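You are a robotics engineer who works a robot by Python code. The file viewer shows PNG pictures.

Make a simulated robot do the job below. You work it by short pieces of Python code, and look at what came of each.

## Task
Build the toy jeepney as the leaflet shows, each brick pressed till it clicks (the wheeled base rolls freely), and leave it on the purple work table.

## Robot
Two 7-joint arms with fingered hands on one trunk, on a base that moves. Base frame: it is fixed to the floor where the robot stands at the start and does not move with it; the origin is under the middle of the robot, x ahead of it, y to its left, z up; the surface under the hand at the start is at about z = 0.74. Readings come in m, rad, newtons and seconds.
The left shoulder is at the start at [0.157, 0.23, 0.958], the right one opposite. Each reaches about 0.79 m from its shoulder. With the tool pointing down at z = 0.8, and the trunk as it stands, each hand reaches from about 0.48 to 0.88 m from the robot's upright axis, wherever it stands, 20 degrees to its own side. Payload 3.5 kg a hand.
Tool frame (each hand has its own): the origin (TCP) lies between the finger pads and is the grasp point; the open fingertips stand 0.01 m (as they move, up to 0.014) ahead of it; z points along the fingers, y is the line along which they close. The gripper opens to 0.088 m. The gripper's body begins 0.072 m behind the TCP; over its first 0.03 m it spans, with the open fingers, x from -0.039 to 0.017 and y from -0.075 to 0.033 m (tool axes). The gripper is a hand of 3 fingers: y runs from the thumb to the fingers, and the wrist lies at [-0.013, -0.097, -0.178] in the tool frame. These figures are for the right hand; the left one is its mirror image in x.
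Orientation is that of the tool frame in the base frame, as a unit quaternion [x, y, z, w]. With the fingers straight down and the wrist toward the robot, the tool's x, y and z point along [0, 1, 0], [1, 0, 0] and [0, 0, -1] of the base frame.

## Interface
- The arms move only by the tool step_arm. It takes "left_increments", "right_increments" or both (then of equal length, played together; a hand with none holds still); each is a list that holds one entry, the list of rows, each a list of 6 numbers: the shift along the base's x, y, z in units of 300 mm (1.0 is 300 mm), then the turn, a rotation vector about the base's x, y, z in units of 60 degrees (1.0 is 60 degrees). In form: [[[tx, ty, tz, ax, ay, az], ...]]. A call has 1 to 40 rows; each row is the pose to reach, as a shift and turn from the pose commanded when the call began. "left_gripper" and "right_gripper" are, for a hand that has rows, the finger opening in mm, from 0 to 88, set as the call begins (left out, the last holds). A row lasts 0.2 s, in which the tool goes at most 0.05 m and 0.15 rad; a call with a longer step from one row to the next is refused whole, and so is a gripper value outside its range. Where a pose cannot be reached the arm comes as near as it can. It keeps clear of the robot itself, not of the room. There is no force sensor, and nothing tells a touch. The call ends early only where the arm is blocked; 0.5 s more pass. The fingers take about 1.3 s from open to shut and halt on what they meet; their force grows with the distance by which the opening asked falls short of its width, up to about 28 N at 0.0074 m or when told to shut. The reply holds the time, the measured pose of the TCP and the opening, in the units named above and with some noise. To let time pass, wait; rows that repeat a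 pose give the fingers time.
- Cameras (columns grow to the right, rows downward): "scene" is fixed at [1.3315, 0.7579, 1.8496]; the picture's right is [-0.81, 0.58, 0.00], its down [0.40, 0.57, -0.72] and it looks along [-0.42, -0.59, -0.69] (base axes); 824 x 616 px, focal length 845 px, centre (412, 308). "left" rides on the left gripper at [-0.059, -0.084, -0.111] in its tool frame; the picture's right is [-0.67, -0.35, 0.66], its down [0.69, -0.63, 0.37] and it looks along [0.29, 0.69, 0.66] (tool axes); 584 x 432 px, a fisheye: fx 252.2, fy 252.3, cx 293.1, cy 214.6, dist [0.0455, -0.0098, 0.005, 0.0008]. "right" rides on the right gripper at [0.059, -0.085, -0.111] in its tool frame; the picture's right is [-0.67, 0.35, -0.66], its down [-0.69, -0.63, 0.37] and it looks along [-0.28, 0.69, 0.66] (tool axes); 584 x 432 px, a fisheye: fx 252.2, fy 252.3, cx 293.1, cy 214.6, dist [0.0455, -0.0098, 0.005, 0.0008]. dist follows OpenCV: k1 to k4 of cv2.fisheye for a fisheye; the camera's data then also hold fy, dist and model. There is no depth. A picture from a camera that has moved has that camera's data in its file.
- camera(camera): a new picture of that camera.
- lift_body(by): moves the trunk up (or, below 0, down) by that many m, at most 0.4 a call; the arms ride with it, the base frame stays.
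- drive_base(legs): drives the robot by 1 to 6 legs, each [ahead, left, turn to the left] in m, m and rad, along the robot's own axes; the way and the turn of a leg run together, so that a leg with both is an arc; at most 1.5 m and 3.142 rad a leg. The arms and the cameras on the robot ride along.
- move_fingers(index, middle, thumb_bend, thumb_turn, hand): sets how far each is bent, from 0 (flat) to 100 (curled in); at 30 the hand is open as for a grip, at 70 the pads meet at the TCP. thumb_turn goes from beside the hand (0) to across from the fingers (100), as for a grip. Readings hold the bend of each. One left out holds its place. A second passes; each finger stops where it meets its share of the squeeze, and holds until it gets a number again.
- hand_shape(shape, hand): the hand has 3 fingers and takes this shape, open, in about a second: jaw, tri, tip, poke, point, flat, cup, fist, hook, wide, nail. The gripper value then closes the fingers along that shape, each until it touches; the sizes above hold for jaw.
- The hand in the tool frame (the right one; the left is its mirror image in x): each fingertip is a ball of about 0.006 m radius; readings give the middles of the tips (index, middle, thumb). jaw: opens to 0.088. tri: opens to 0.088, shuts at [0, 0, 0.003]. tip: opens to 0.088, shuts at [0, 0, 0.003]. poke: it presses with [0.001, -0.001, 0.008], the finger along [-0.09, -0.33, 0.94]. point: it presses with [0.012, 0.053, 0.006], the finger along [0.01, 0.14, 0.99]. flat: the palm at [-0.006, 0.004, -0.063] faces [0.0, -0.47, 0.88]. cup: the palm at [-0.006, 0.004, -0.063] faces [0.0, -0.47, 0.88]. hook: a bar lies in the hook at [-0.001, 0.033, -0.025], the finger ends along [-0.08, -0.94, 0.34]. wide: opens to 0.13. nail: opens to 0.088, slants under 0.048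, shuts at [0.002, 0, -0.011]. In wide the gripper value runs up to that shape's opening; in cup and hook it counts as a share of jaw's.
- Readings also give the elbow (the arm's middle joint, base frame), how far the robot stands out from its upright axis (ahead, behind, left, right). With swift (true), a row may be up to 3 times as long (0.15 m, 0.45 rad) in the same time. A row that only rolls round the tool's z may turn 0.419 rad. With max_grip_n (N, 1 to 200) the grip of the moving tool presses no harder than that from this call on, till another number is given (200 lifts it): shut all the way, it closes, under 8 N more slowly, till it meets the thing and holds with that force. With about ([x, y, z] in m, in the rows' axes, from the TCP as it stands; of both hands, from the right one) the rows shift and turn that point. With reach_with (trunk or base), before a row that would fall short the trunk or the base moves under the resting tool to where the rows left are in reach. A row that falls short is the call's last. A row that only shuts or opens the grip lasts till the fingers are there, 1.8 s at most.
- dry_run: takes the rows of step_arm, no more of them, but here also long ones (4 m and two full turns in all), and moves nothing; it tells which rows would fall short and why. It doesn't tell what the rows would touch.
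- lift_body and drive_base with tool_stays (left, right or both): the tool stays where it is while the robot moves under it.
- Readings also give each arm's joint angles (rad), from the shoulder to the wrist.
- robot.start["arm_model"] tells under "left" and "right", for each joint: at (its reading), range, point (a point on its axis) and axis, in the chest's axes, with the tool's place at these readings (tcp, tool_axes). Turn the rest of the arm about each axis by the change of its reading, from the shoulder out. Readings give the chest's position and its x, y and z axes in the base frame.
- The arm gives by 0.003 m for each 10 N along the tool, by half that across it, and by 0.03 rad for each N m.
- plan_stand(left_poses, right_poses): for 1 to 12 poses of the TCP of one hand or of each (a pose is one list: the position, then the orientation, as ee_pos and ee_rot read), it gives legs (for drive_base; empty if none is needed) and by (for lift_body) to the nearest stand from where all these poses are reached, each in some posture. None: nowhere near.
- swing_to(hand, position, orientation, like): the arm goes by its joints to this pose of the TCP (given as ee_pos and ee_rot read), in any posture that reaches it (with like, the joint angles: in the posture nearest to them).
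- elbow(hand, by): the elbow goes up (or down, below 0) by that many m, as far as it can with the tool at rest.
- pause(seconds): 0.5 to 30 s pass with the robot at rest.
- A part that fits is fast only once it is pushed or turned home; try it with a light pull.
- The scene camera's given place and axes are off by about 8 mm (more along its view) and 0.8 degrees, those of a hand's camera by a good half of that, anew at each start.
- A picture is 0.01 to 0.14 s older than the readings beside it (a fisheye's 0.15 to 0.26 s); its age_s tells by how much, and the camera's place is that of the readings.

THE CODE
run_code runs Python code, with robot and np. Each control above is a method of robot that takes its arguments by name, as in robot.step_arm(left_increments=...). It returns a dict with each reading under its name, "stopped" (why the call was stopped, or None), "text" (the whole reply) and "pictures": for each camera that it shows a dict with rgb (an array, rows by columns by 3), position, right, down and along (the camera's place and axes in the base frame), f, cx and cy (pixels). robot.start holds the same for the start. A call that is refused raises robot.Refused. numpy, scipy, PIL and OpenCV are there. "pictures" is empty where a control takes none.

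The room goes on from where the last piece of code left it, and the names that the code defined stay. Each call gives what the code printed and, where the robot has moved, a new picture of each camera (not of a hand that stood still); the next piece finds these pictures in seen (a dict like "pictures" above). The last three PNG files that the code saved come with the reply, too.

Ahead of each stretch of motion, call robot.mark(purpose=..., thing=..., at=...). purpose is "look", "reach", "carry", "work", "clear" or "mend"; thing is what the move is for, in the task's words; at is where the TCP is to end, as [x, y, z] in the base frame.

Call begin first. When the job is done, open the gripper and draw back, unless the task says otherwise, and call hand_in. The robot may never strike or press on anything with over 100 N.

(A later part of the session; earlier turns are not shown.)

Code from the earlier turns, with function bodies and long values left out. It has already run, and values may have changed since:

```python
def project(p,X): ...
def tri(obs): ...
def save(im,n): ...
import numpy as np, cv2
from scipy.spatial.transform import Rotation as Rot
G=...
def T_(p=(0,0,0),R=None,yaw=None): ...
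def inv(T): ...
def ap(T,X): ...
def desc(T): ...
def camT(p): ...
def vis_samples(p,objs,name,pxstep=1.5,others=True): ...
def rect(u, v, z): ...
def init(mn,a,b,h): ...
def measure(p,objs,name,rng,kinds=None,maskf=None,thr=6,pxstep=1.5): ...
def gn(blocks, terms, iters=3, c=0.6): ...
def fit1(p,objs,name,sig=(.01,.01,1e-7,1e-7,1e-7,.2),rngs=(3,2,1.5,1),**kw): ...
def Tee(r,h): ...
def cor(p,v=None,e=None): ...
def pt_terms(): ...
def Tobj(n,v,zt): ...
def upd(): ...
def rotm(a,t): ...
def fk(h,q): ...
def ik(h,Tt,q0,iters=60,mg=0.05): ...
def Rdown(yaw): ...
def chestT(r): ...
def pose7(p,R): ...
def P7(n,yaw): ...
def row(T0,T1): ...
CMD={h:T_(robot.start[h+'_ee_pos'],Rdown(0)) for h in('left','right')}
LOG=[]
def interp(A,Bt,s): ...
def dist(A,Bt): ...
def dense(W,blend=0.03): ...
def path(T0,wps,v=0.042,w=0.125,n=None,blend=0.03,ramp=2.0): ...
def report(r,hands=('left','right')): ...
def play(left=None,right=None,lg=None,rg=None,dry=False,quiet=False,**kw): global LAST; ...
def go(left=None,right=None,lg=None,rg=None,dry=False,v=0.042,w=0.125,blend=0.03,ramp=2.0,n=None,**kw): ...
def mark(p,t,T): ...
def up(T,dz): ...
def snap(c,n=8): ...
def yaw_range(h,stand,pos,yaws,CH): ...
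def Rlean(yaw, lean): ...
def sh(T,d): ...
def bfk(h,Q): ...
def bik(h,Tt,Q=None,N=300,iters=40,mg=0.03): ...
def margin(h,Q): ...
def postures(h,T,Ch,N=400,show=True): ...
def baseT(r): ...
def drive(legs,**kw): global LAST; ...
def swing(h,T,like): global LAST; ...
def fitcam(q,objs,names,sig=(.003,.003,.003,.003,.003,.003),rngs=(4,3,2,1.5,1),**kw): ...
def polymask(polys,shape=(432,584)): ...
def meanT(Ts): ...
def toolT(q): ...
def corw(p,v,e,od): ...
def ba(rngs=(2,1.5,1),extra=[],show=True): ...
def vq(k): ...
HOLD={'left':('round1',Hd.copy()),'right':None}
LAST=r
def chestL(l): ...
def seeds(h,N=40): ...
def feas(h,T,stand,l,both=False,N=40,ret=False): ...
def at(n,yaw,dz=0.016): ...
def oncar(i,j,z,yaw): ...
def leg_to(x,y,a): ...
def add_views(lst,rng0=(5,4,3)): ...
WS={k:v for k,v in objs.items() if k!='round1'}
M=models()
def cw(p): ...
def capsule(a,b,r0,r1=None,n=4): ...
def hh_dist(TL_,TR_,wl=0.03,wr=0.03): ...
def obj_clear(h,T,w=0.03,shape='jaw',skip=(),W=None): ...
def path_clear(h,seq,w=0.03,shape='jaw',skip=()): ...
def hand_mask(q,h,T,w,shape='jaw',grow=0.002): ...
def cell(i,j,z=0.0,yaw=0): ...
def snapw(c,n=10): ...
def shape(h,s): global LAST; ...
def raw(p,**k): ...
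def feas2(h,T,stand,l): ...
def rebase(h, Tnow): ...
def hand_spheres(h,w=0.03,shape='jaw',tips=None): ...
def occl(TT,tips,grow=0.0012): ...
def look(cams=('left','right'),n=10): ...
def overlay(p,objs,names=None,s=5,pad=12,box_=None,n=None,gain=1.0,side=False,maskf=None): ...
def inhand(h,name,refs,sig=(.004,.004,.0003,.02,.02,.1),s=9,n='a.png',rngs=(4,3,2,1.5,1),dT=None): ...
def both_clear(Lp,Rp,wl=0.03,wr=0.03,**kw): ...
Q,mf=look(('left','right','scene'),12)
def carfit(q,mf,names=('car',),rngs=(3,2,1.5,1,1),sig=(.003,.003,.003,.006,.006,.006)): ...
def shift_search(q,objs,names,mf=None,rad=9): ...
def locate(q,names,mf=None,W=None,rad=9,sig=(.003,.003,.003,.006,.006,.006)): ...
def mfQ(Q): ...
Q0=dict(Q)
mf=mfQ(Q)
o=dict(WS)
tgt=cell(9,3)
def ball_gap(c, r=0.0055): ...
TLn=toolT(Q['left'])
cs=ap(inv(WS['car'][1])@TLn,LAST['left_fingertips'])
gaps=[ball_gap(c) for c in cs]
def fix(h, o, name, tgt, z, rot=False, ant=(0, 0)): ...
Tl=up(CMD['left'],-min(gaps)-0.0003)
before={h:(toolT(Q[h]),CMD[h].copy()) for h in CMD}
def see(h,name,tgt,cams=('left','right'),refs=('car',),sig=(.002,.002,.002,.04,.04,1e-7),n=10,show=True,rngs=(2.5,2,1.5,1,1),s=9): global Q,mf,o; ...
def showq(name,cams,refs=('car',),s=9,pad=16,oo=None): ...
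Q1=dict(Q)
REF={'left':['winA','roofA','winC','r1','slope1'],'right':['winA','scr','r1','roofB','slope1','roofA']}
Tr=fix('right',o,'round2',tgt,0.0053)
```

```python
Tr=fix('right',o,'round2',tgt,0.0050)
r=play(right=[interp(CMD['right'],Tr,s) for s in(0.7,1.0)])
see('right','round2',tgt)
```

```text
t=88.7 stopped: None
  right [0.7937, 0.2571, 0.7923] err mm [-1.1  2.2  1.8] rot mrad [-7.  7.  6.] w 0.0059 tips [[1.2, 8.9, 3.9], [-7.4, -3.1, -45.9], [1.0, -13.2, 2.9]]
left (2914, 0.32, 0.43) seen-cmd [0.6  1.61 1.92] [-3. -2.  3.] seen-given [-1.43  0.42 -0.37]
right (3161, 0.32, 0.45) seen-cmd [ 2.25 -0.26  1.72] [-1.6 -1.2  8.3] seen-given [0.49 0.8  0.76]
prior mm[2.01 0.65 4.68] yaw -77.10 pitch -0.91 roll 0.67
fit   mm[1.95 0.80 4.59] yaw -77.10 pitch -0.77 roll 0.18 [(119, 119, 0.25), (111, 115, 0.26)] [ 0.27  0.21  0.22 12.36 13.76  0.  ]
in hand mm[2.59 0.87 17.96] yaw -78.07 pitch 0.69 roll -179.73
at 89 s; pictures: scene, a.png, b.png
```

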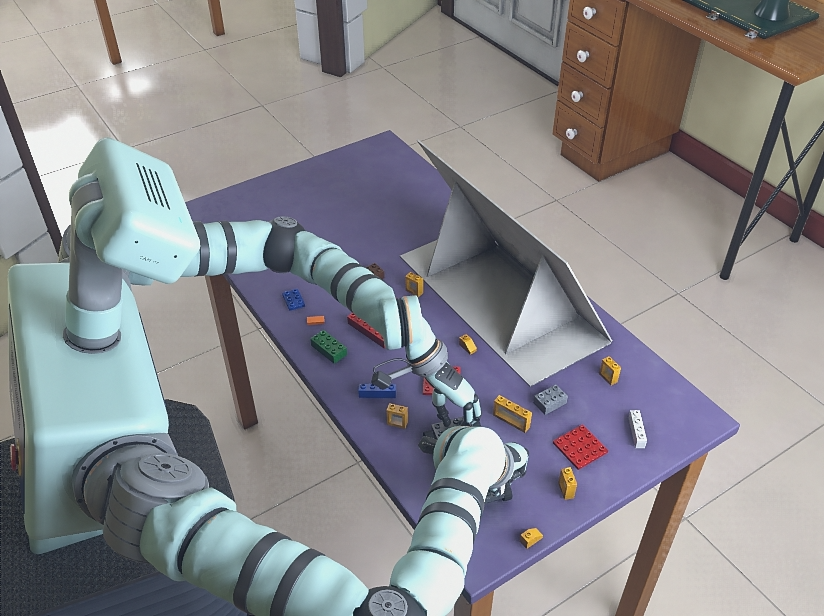

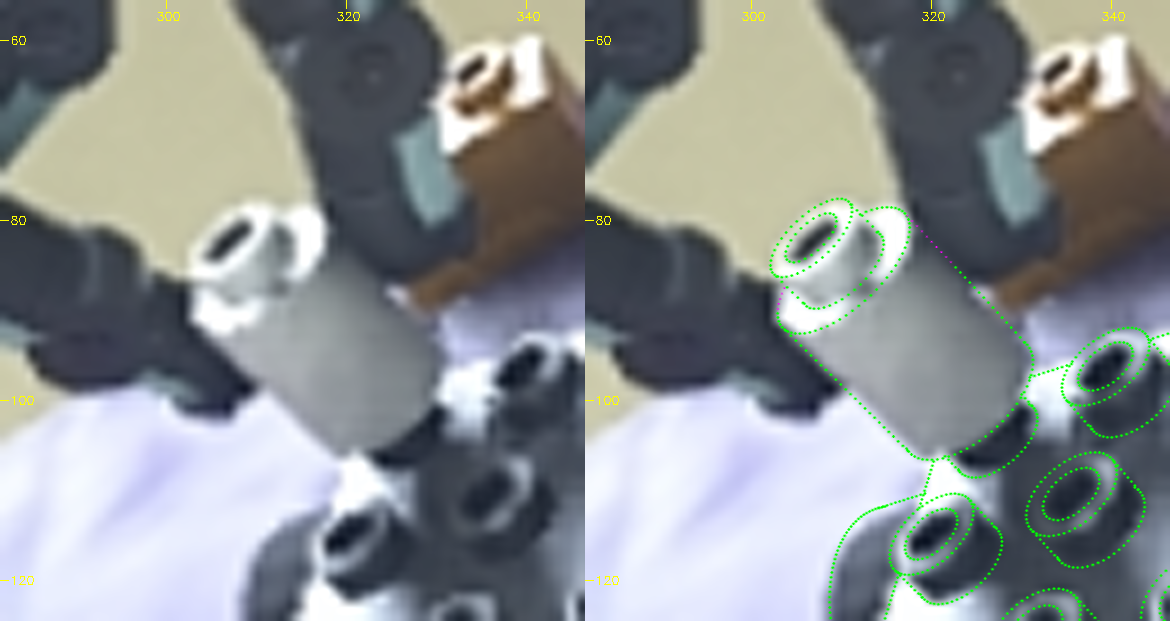

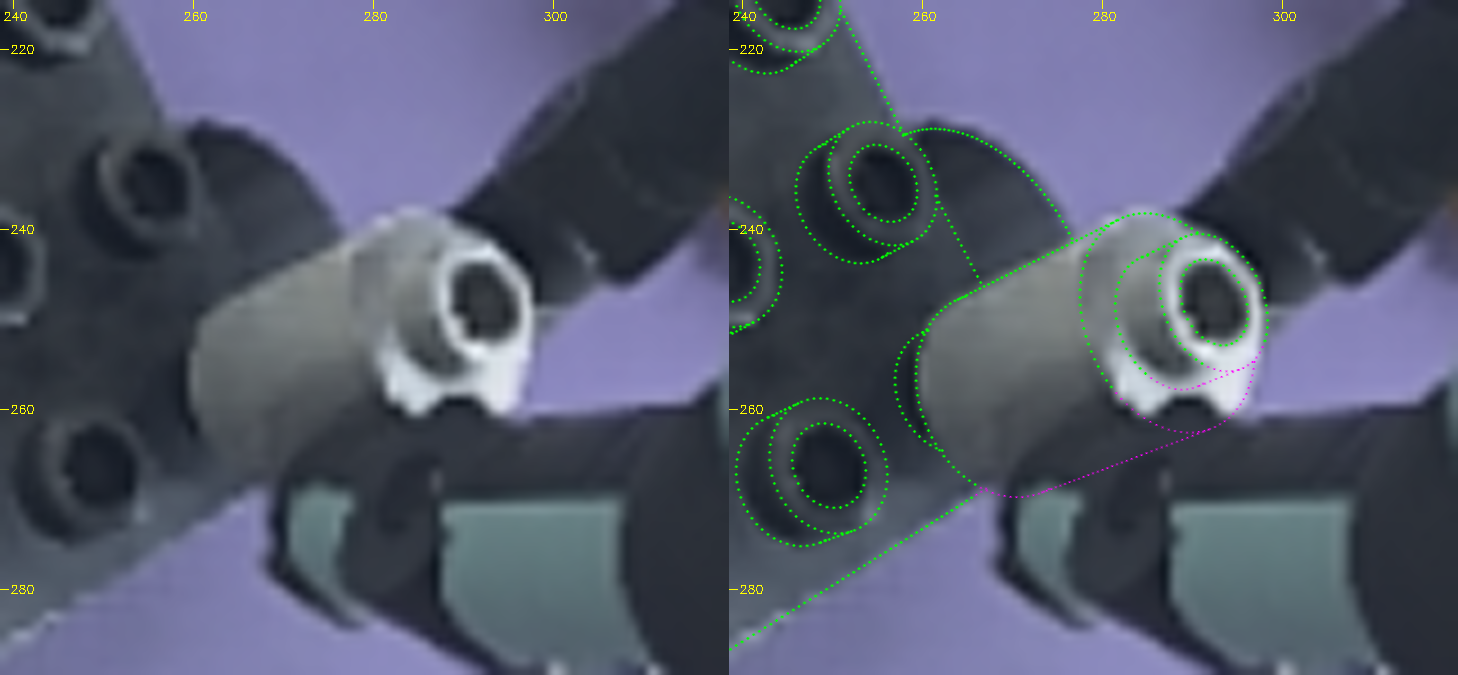

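```python
print([ (c,LAST['pictures'][c].get('age_s')) for c in LAST['pictures']], {c:Q[c].get('age_s') for c in Q}, {c:seen[c].get('age_s') for c in seen})
see('right','round2',tgt,show=False)
r=robot.pause(seconds=0.5); LAST=r; report(r)
see('right','round2',tgt); print({c:Q[c].get('age_s') for c in Q})
```

```text
[] {'left': 0.215, 'right': 0.214} {'scene': 0.077, 'right': 0.214, 'left': 0.215}
left (2912, 0.32, 0.43) seen-cmd [0.6  1.61 1.92] [-3. -2.  3.] seen-given [-1.43  0.42 -0.37]
right (3165, 0.32, 0.45) seen-cmd [ 2.25 -0.26  1.72] [-1.6 -1.1  8.4] seen-given [0.49 0.8  0.76]
prior mm[1.95 0.80 4.58] yaw -77.10 pitch -0.77 roll 0.18
fit   mm[1.94 0.84 4.55] yaw -77.10 pitch -0.73 roll 0.04 [(120, 120, 0.26), (110, 115, 0.27)] [ 0.27  0.21  0.22 12.39 13.78  0.  ]
in hand mm[2.59 0.91 17.99] yaw -78.07 pitch 0.66 roll -179.88
t=89.5 stopped: None
  left [0.7772, 0.1178, 0.7865] err mm [0.1 3.1 4. ] rot mrad [ 3. -3. -2.] w 0.0109 tips [[-5.7, 10.9, 2.9], [9.1, 10.0, 3.0], [-0.6, -12.0, 3.1]]
  right [0.7936, 0.257, 0.7922] err mm [-1.2  2.1  1.7] rot mrad [-9.  5.  6.] w 0.0059 tips [[1.2, 8.9, 3.9], [-7.4, -3.1, -45.9], [1.0, -13.2, 2.9]]
left (2904, 0.32, 0.43) seen-cmd [0.57 1.78 2.15] [-3.5 -1.9  3.8] seen-given [-1.45  0.63 -0.04]
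right (3171, 0.32, 0.45) seen-cmd [ 2.19 -0.19  1.66] [-1.8 -1.3  8.3] seen-given [0.45 0.99 0.59]
prior mm[1.98 0.91 4.49] yaw -77.10 pitch -0.74 roll 0.03
fit   mm[1.99 0.80 4.51] yaw -77.10 pitch -1.05 roll 0.03 [(119, 119, 0.25), (112, 115, 0.26)] [ 0.26  0.21  0.22 12.38 13.47  0.  ]
in hand mm[2.63 0.81 17.97] yaw -78.07 pitch 0.96 roll -179.88
{'left': 0.192, 'right': 0.225}
at 90 s; pictures: scene, a.png, b.png
```

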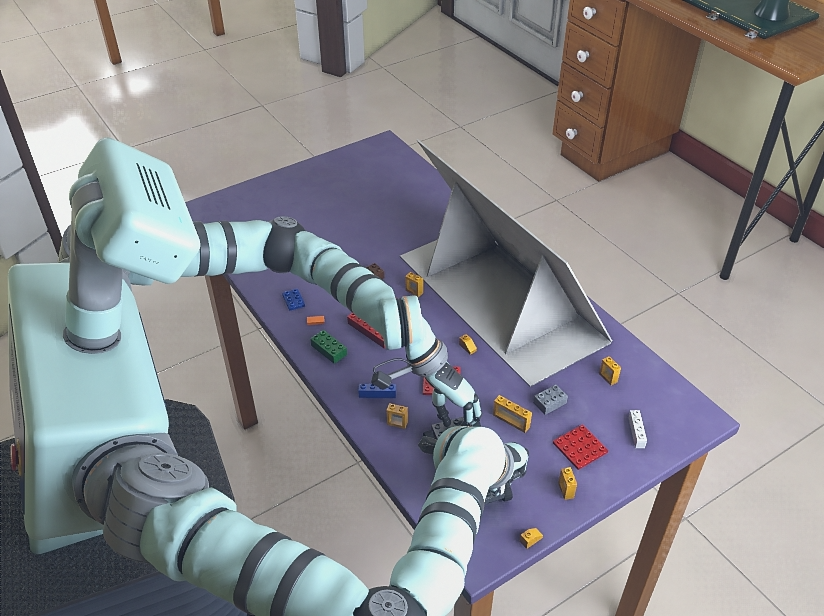

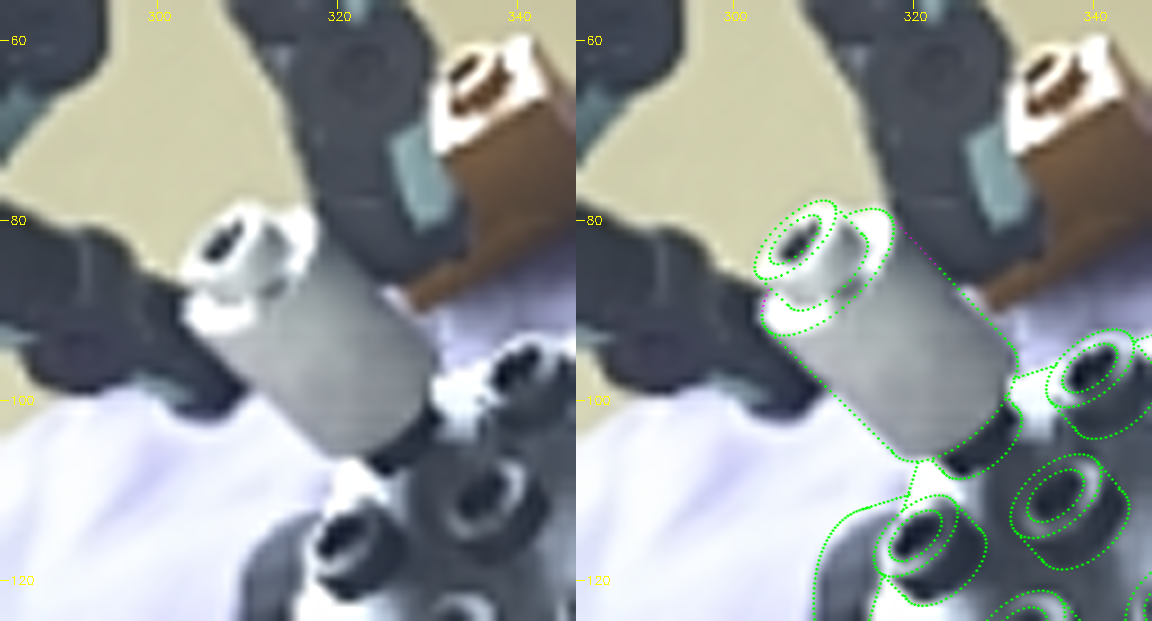

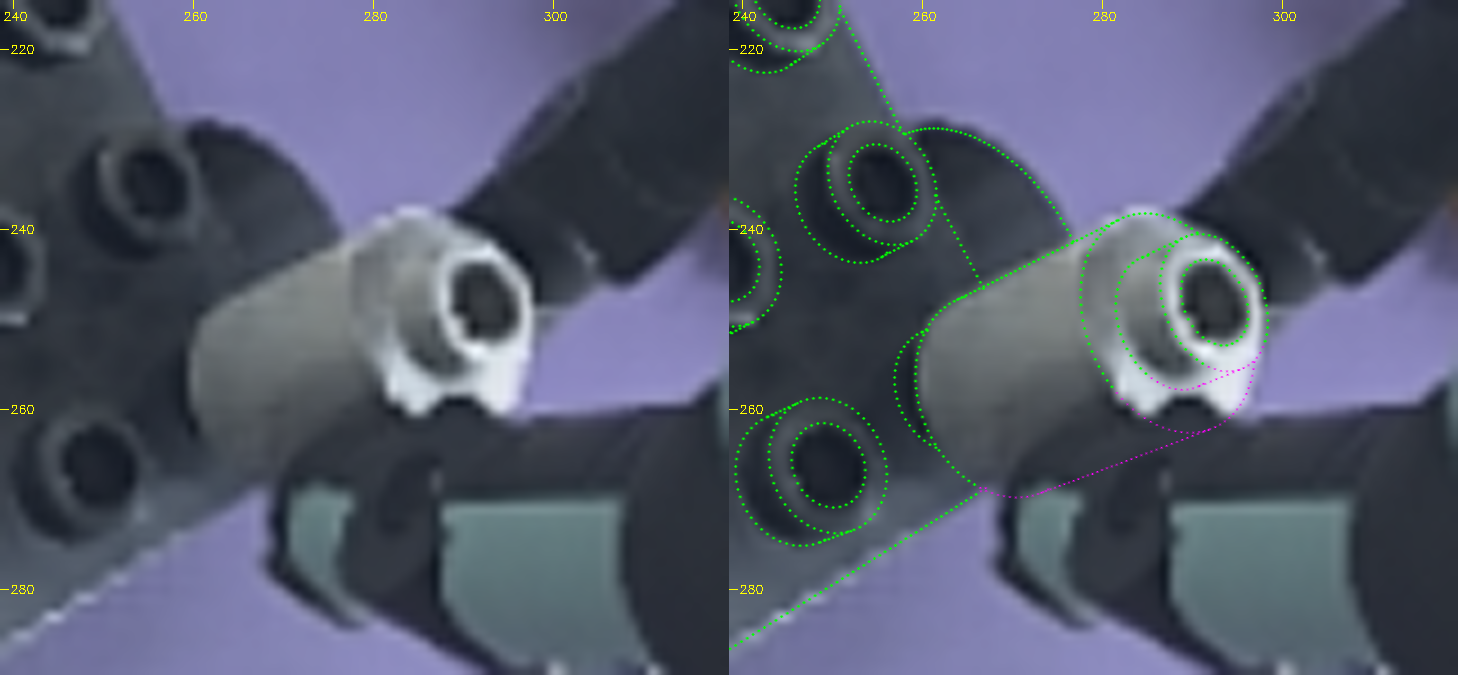

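```python
Tr=fix('right',o,'round2',tgt,0.0047)
r=play(right=[interp(CMD['right'],Tr,s) for s in(0.7,1,1,1)])
see('right','round2',tgt)
```

```text
t=90.9 stopped: None
  right [0.7926, 0.2548, 0.792] err mm [-2.3  2.1  1.3] rot mrad [-9.  5.  6.] w 0.0076 tips [[1.2, 8.9, 3.9], [-6.0, -3.4, -44.5], [-0.1, -13.1, 2.0]]
left (2921, 0.32, 0.44) seen-cmd [0.58 1.41 1.84] [-4.4 -2.8  3.6] seen-given [-1.38  0.2  -0.2 ]
right (3166, 0.32, 0.45) seen-cmd [ 2.09 -0.31  1.77] [-1.2 -2.3  8.1] seen-given [ 0.64  0.34 -0.55]
prior mm[-0.13 0.05 4.81] yaw -77.11 pitch -1.10 roll 0.07
fit   mm[0.71 0.03 4.99] yaw -77.13 pitch -2.69 roll 1.11 [(119, 121, 0.29), (110, 112, 0.26)] [ 0.3   0.22  0.22 12.69 14.79  0.  ]
in hand mm[1.88 0.44 17.79] yaw -78.05 pitch 2.55 roll -178.84
at 91 s; pictures: scene, a.png, b.png
```

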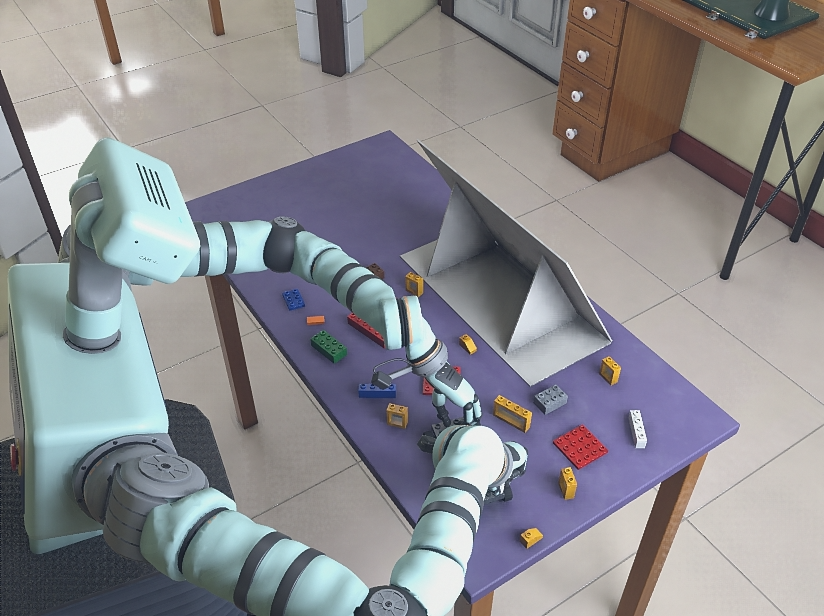

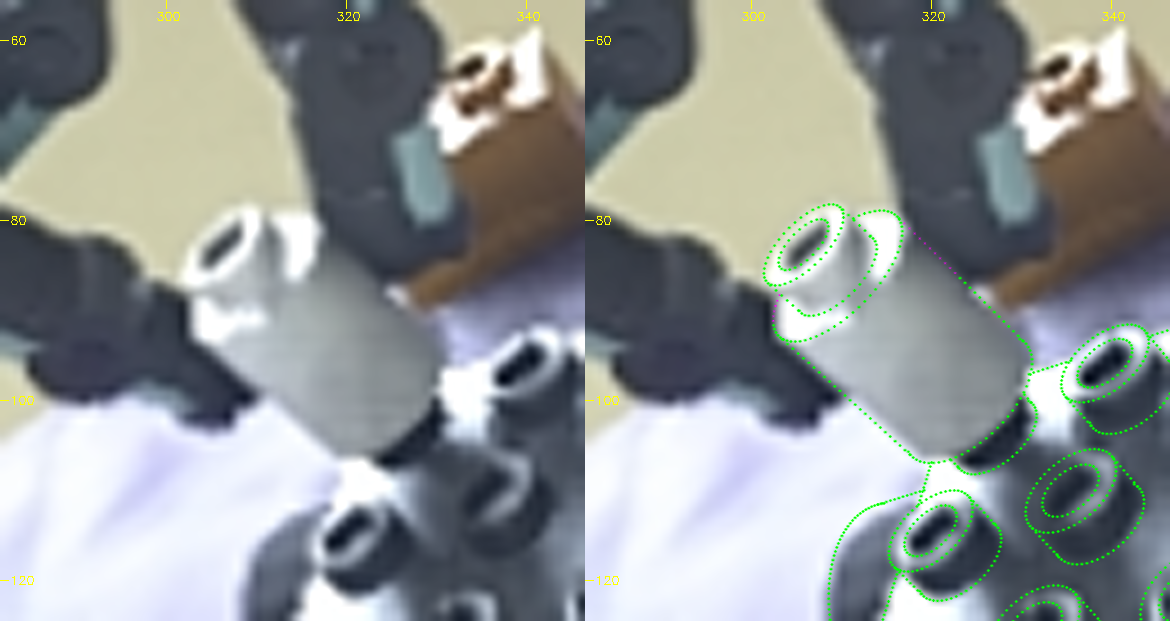

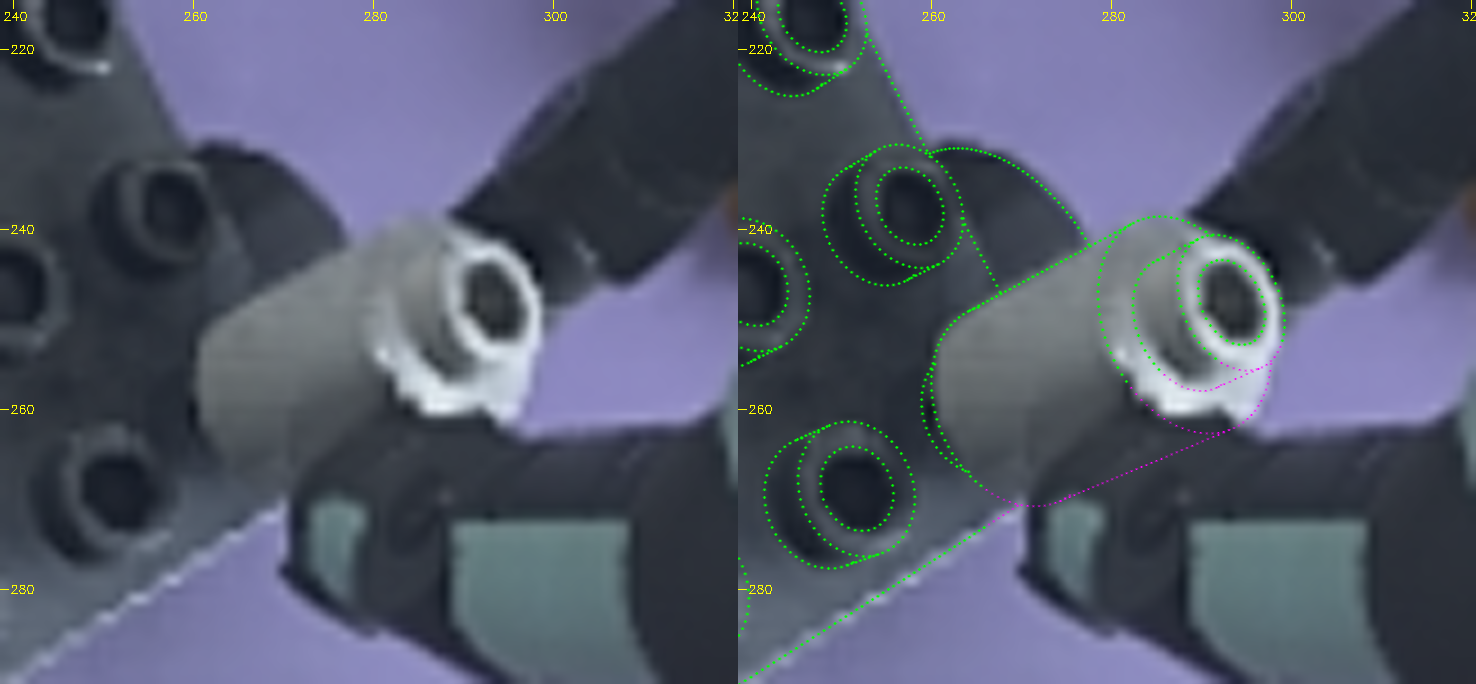

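```python
Ta=fix('right',o,'round2',tgt,0.0047,ant=(0.0002,0)); Tb=up(Ta,-0.0065)
r=play(right=[Ta]+[interp(Ta,Tb,s) for s in(0.25,0.5,0.75,1,1,1)])
see('right','round2',tgt,rngs=(4,3,2,1.5,1))
```

```text
t=93.0 stopped: None
  right [0.7933, 0.2552, 0.7858] err mm [-1.5  2.9  1.9] rot mrad [-9.  5.  6.] w 0.0002 tips [[0.7, 3.7, 2.0], [-6.8, -3.2, -40.6], [-0.3, -6.8, 3.1]]
left (2926, 0.35, 0.42) seen-cmd [0.07 0.96 2.3 ] [-4.2 -1.8  3.9] seen-given [-1.43  1.56 -1.73]
right (3266, 0.35, 0.43) seen-cmd [ 1.99 -0.45  1.73] [-1.8  0.8  8.7] seen-given [ 1.4   0.05 -0.13]
prior mm[0.00 0.10 -1.84] yaw -77.09 pitch -2.52 roll 1.06
fit   mm[-0.74 2.25 -2.76] yaw -77.10 pitch -2.61 roll 1.63 [(40, 59, 0.46), (40, 67, 0.47)] [ 0.63  0.48  0.47 24.54 28.59  0.  ]
in hand mm[1.64 2.70 18.71] yaw -78.05 pitch 2.65 roll -178.26
at 93 s; pictures: scene, right, a.png, b.png
```

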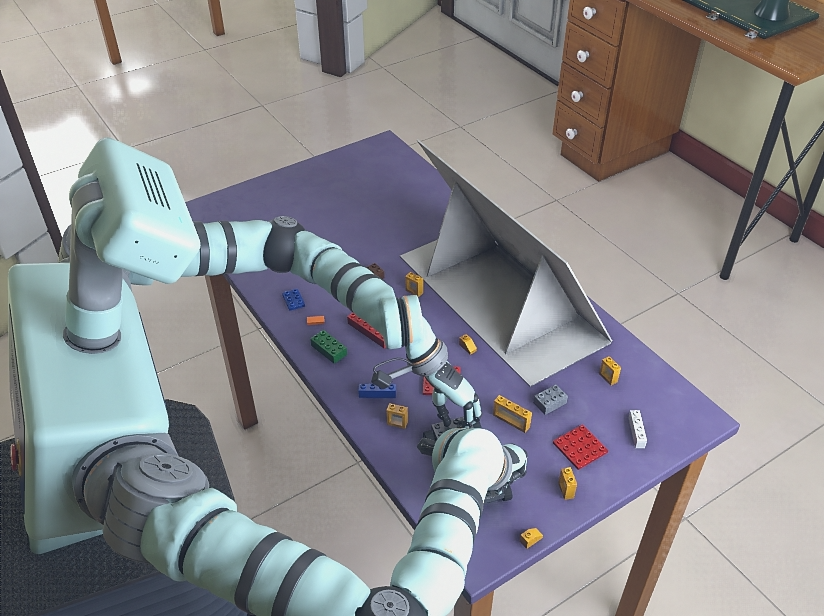

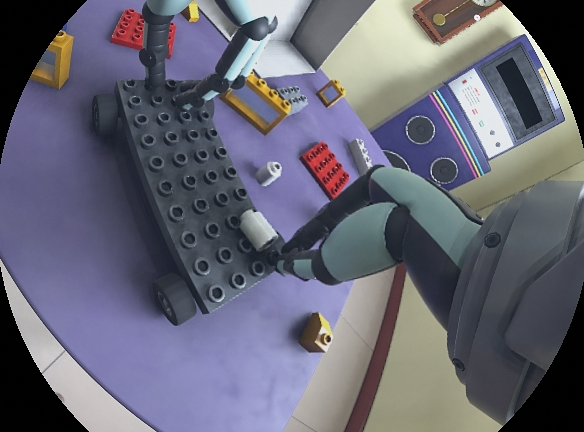

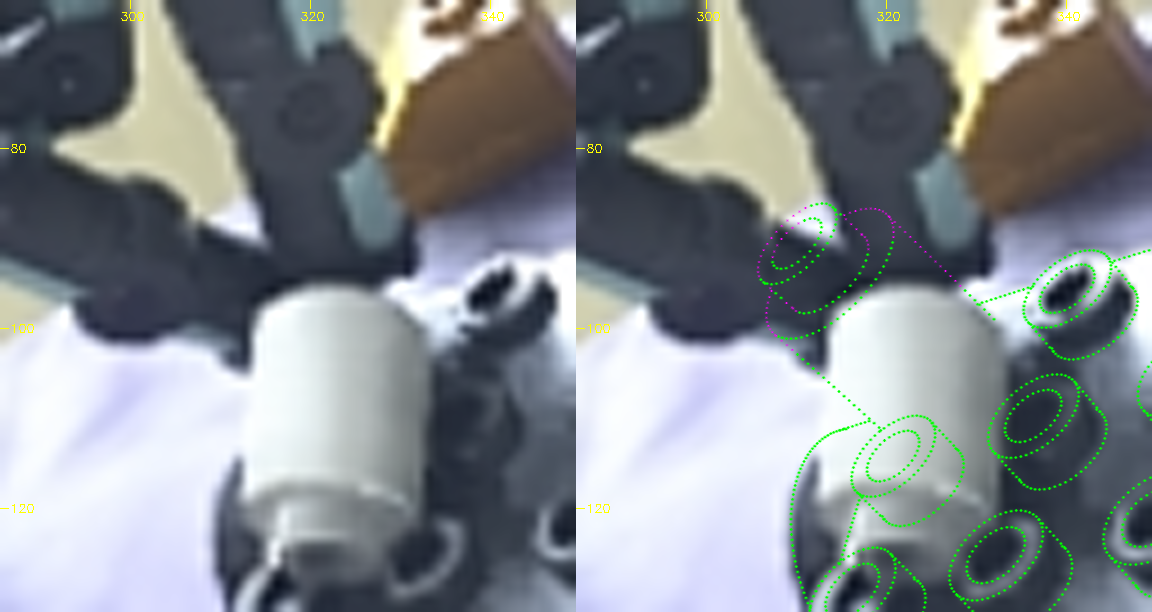

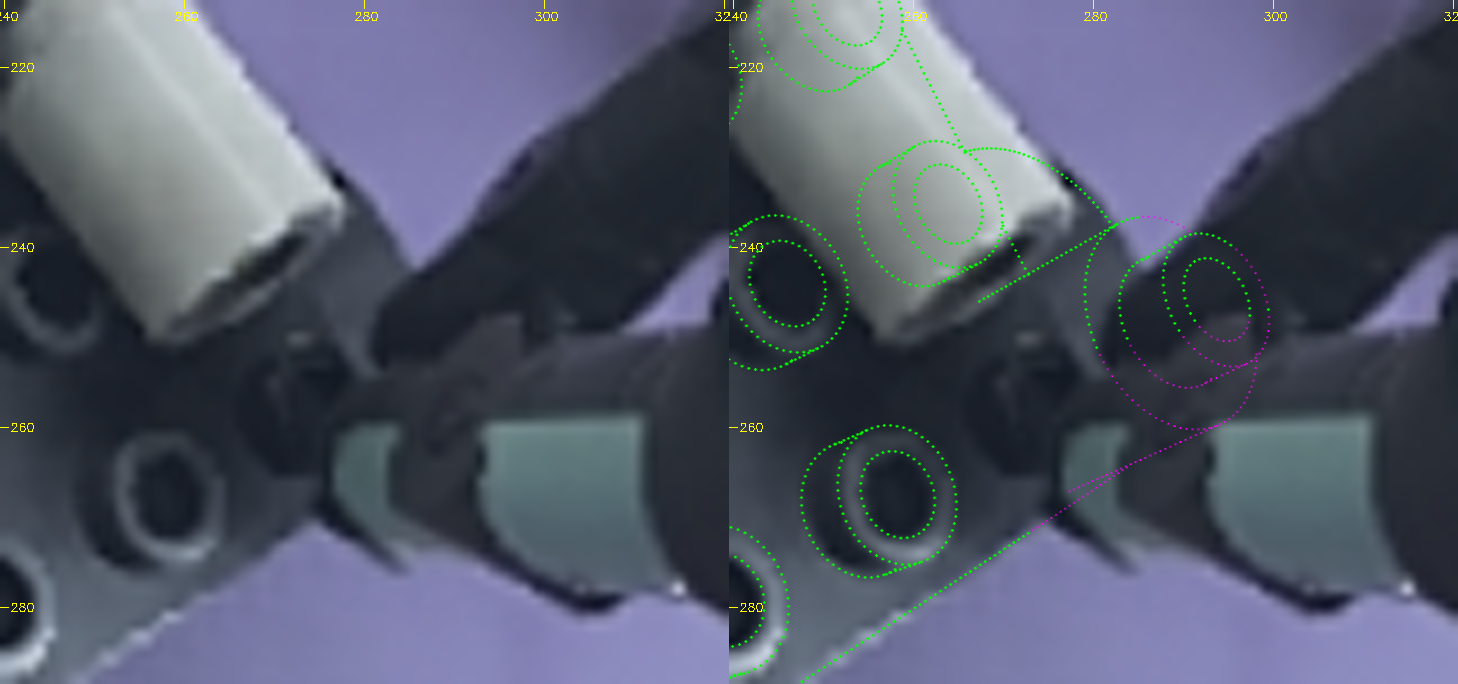

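```python
HOLD['right']=None
Q,mf=look(('left','right'),14)
for c in Q: Q[c]=locate(Q[c],['car'],mf)
mf=mfQ(Q)
bot=tri([(Q['right'],(266.5,243)),(Q['left'],(323,99.5))]); top=tri([(Q['right'],(246,213)),(Q['left'],(322,126))])
Ci=inv(WS['car'][1]); print(ap(Ci,bot[0]),bot[1],ap(Ci,top[0]),top[1])
ax=top[0]-bot[0]; ax/=np.linalg.norm(ax); x_=np.cross(np.cross(ax,[0,0,1]),ax); x_/=np.linalg.norm(x_)
o=dict(WS); o['round2']=('round',T_(bot[0],np.array([x_,np.cross(ax,x_),ax]).T))
b,st=fit1([Q['left'],Q['right']],o,'round2',sig=(.004,.004,.004,.2,.2,1e-7),rngs=(4,3,2,1.5,1),maskf=mf); print(st,(Ci@o['round2'][1]).round(4))
showq('round2',('left','right'),s=11)
```

```text
[0.06105182 0.01504413 0.01444514] [array([ 0.6, -0.5]), array([0.6, 0.1])] [0.03891499 0.01591741 0.00769793] [array([-0.6,  0.4]), array([-0.6, -0.1])]
[(117, 126, 0.36), (145, 146, 0.23)] [[-0.2735  0.0067 -0.9618  0.0619]
 [ 0.0111  0.9999  0.0038  0.0162]
 [ 0.9618 -0.0096 -0.2736  0.0134]
 [ 0.      0.      0.      1.    ]]
at 93 s; pictures: a.png, b.png
```

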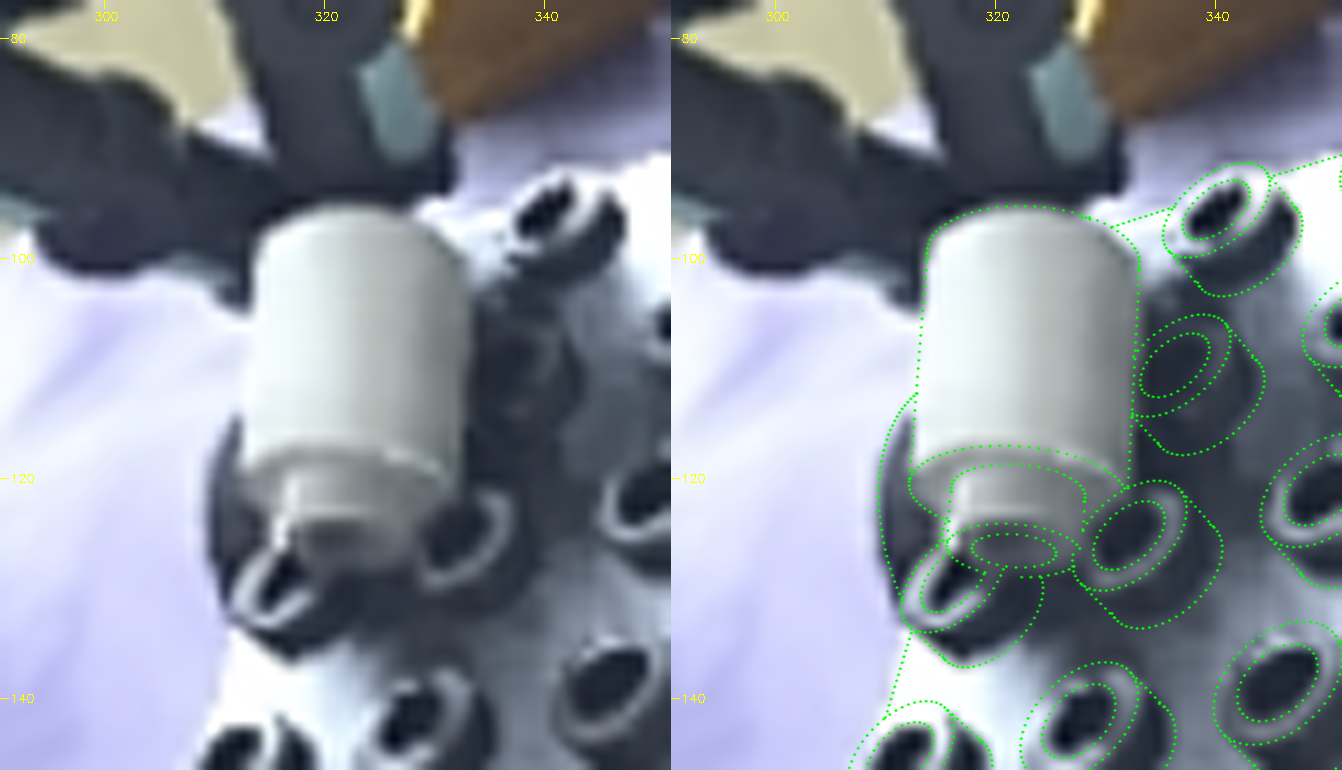

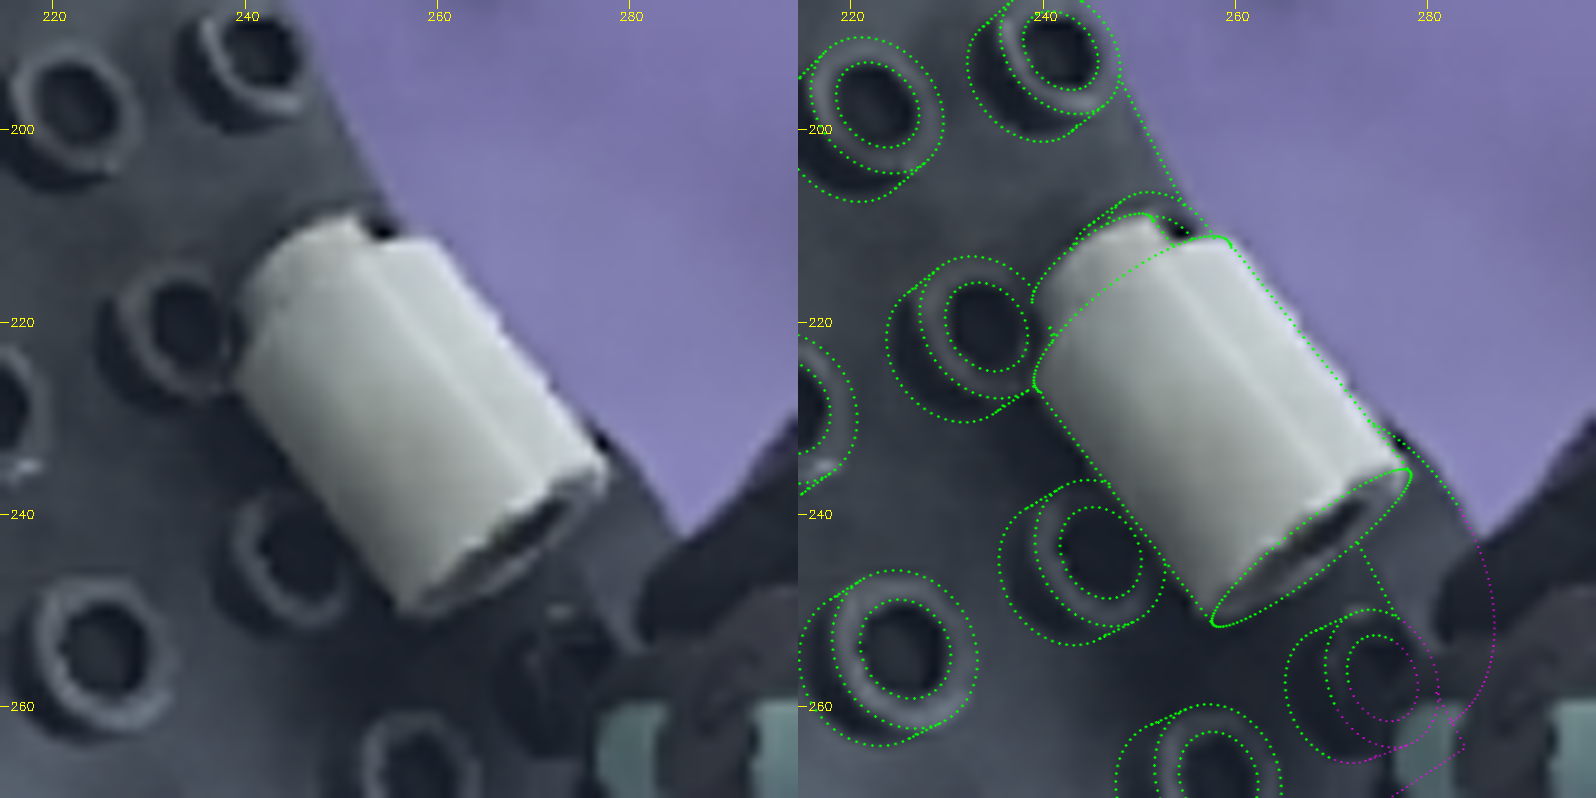

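```python
WS['round2']=o['round2']; LY=Ci@o['round2'][1]
Tn=toolT(Q['right']); print((Tn[:3,3]-CMD['right'][:3,3])*1000)
mark('clear','white round brick',up(CMD['right'],0.04))
r=go(right=[sh(up(CMD['right'],0.045),[0.003,0.008,0])],v=0.025,ramp=1)
shape('right','tri'); print(LAST['right_fingertips'],LAST['right_bend'])
Tg=T_(WS['r1'][1][:3,3]+[0,0,0.0145],Rdown(190))
wp=[up(Tg,0.075),up(Tg,0.026)]
print(hh_dist(CMD['left'],wp[0]),hh_dist(CMD['left'],wp[1]),path_clear('right',wp,0.05,'jaw')); go(right=wp,dry=True)
```

```text
[ 1.97780139 -0.45428911  1.71893474]
t=94.3 stopped: None
  right [0.7973, 0.2623, 0.8307] err mm [-0.5  2.   1.8] rot mrad [-9.  5.  6.] w 0.0002 tips [[-0.4, 2.9, 2.9], [-7.3, -3.7, -47.8], [-0.2, -4.5, 1.1]]
[[0.0061, 0.043, 0.0042], [-0.0078, 0.048, 0.0023], [-0.0003, -0.0467, 0.0008]] [34.0, 33.0, 35.0, 98.0]
0.050811720563675576 0.032627947122484596 [('scr', 23), ('car', 24), ('r1', 30), ('round2', 30)]
every row is in reach
at 96 s; pictures: scene, right, left
```

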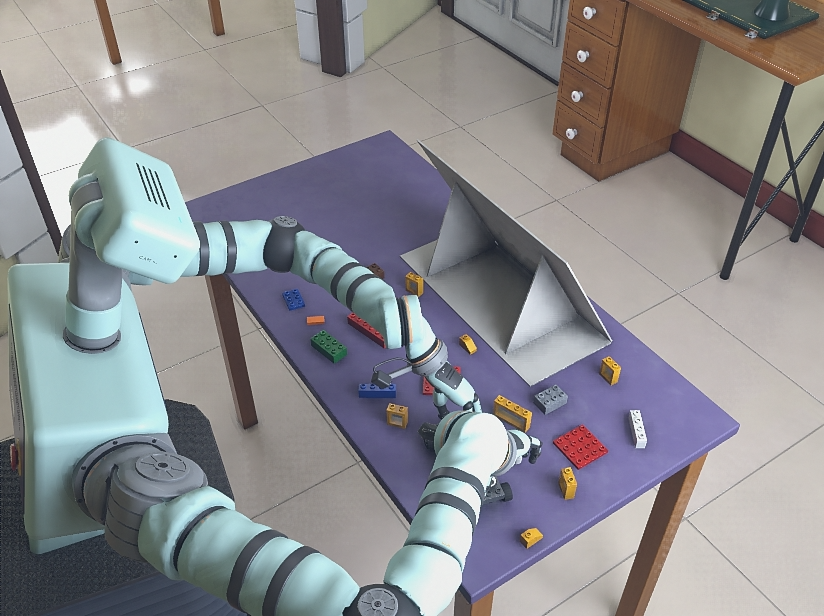

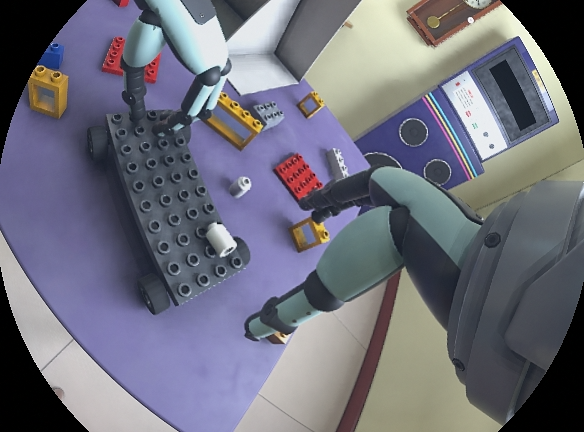

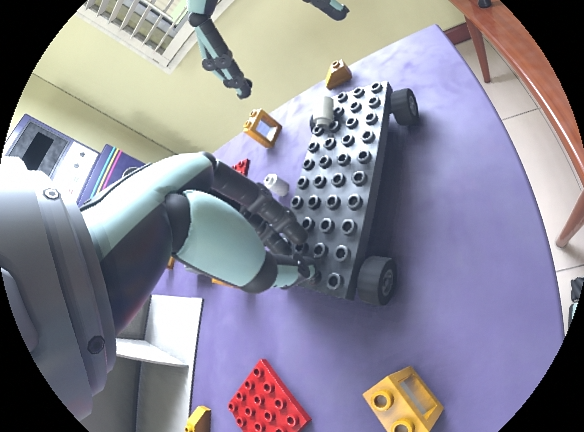

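```python
def hold(seq,k=2): return list(seq)+[seq[-1]]*k
def goh(left=None,right=None,k=2,dry=False,lg=None,rg=None,v=0.042,w=0.125,blend=0.03,ramp=2.0,**kw):
    W={h:s for h,s in(('left',left),('right',right)) if s is not None}
    n=max([len(path(CMD[h],s,v,w,None,blend,ramp)) for h,s in W.items()])
    return play(**{h:hold(path(CMD[h],s,v,w,n,blend,ramp),k) for h,s in W.items()},lg=lg,rg=rg,dry=dry,**kw)
_hs=hand_spheres
def hand_spheres(h,w=0.03,shape='jaw',tips=None): return _hs(h,w,'jaw' if shape=='tri' else shape,tips)
CMD['right']=sh(CMD['right'],Tn[:3,3]-sh(up(CMD['right'],-0.045),[-0.003,-0.008,0])[:3,3])
mark('reach','white round brick',Tg)
r=goh(right=wp,rg=30,v=0.03)
Q,mf=look(('left','right'),10)
for c in Q: Q[c]=locate(Q[c],['car'],mf); print(c,Q[c]['fit'],((toolT(Q[c])[:3,3]-CMD[c][:3,3])*1000).round(2))
mf=mfQ(Q); o=dict(WS); print(desc(o['r1'][1])); b,st=fit1([Q['left'],Q['right']],o,'r1',sig=(.003,.003,.001,1e-7,1e-7,1e-7),rngs=(3,2,1.5,1),maskf=mf); print(desc(o['r1'][1]),st)
im=[]
for c in Q:
    u0=project(Q[c],toolT(Q['right'])[:3,3]); bx=(u0[0]-45,u0[1]-45,u0[0]+55,u0[1]+55); a=overlay(Q[c],o,['r1'],s=8,box_=bx,maskf=mf)
    for X in ap(toolT(Q['right']),LAST['right_fingertips']):
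        u=project(Q[c],X); cv2.circle(a,(int((u[0]-int(bx[0])+.5)*8),int((u[1]-int(bx[1])+.5)*8)),int(8*252*0.006/np.linalg.norm(X-Q[c]['position'])),(255,0,0),1)
    im.append(a)
save(np.hstack(im),'a.png')
```

```text
t=97.7 stopped: None
  right [0.7145, 0.2106, 0.7789] err mm [-3.4  2.4 -0.1] rot mrad [-4. -2. -3.] w 0.03 tips [[6.7, 21.1, 4.1], [-7.8, 20.7, 2.9], [0.4, -21.7, 1.8]]
left (2722, 0.34, 0.45) [-0.02  0.69  2.08]
right (3521, 0.31, 0.54) [-0.99 -0.31 -0.85]
mm[717.86 208.15 738.52] yaw 0.12 pitch 0.00 roll 0.00
mm[718.70 206.40 738.13] yaw 0.12 pitch 0.00 roll 0.00 [(95, 97, 0.3), (130, 142, 0.36)]
at 98 s; pictures: scene, right, left, a.png
```

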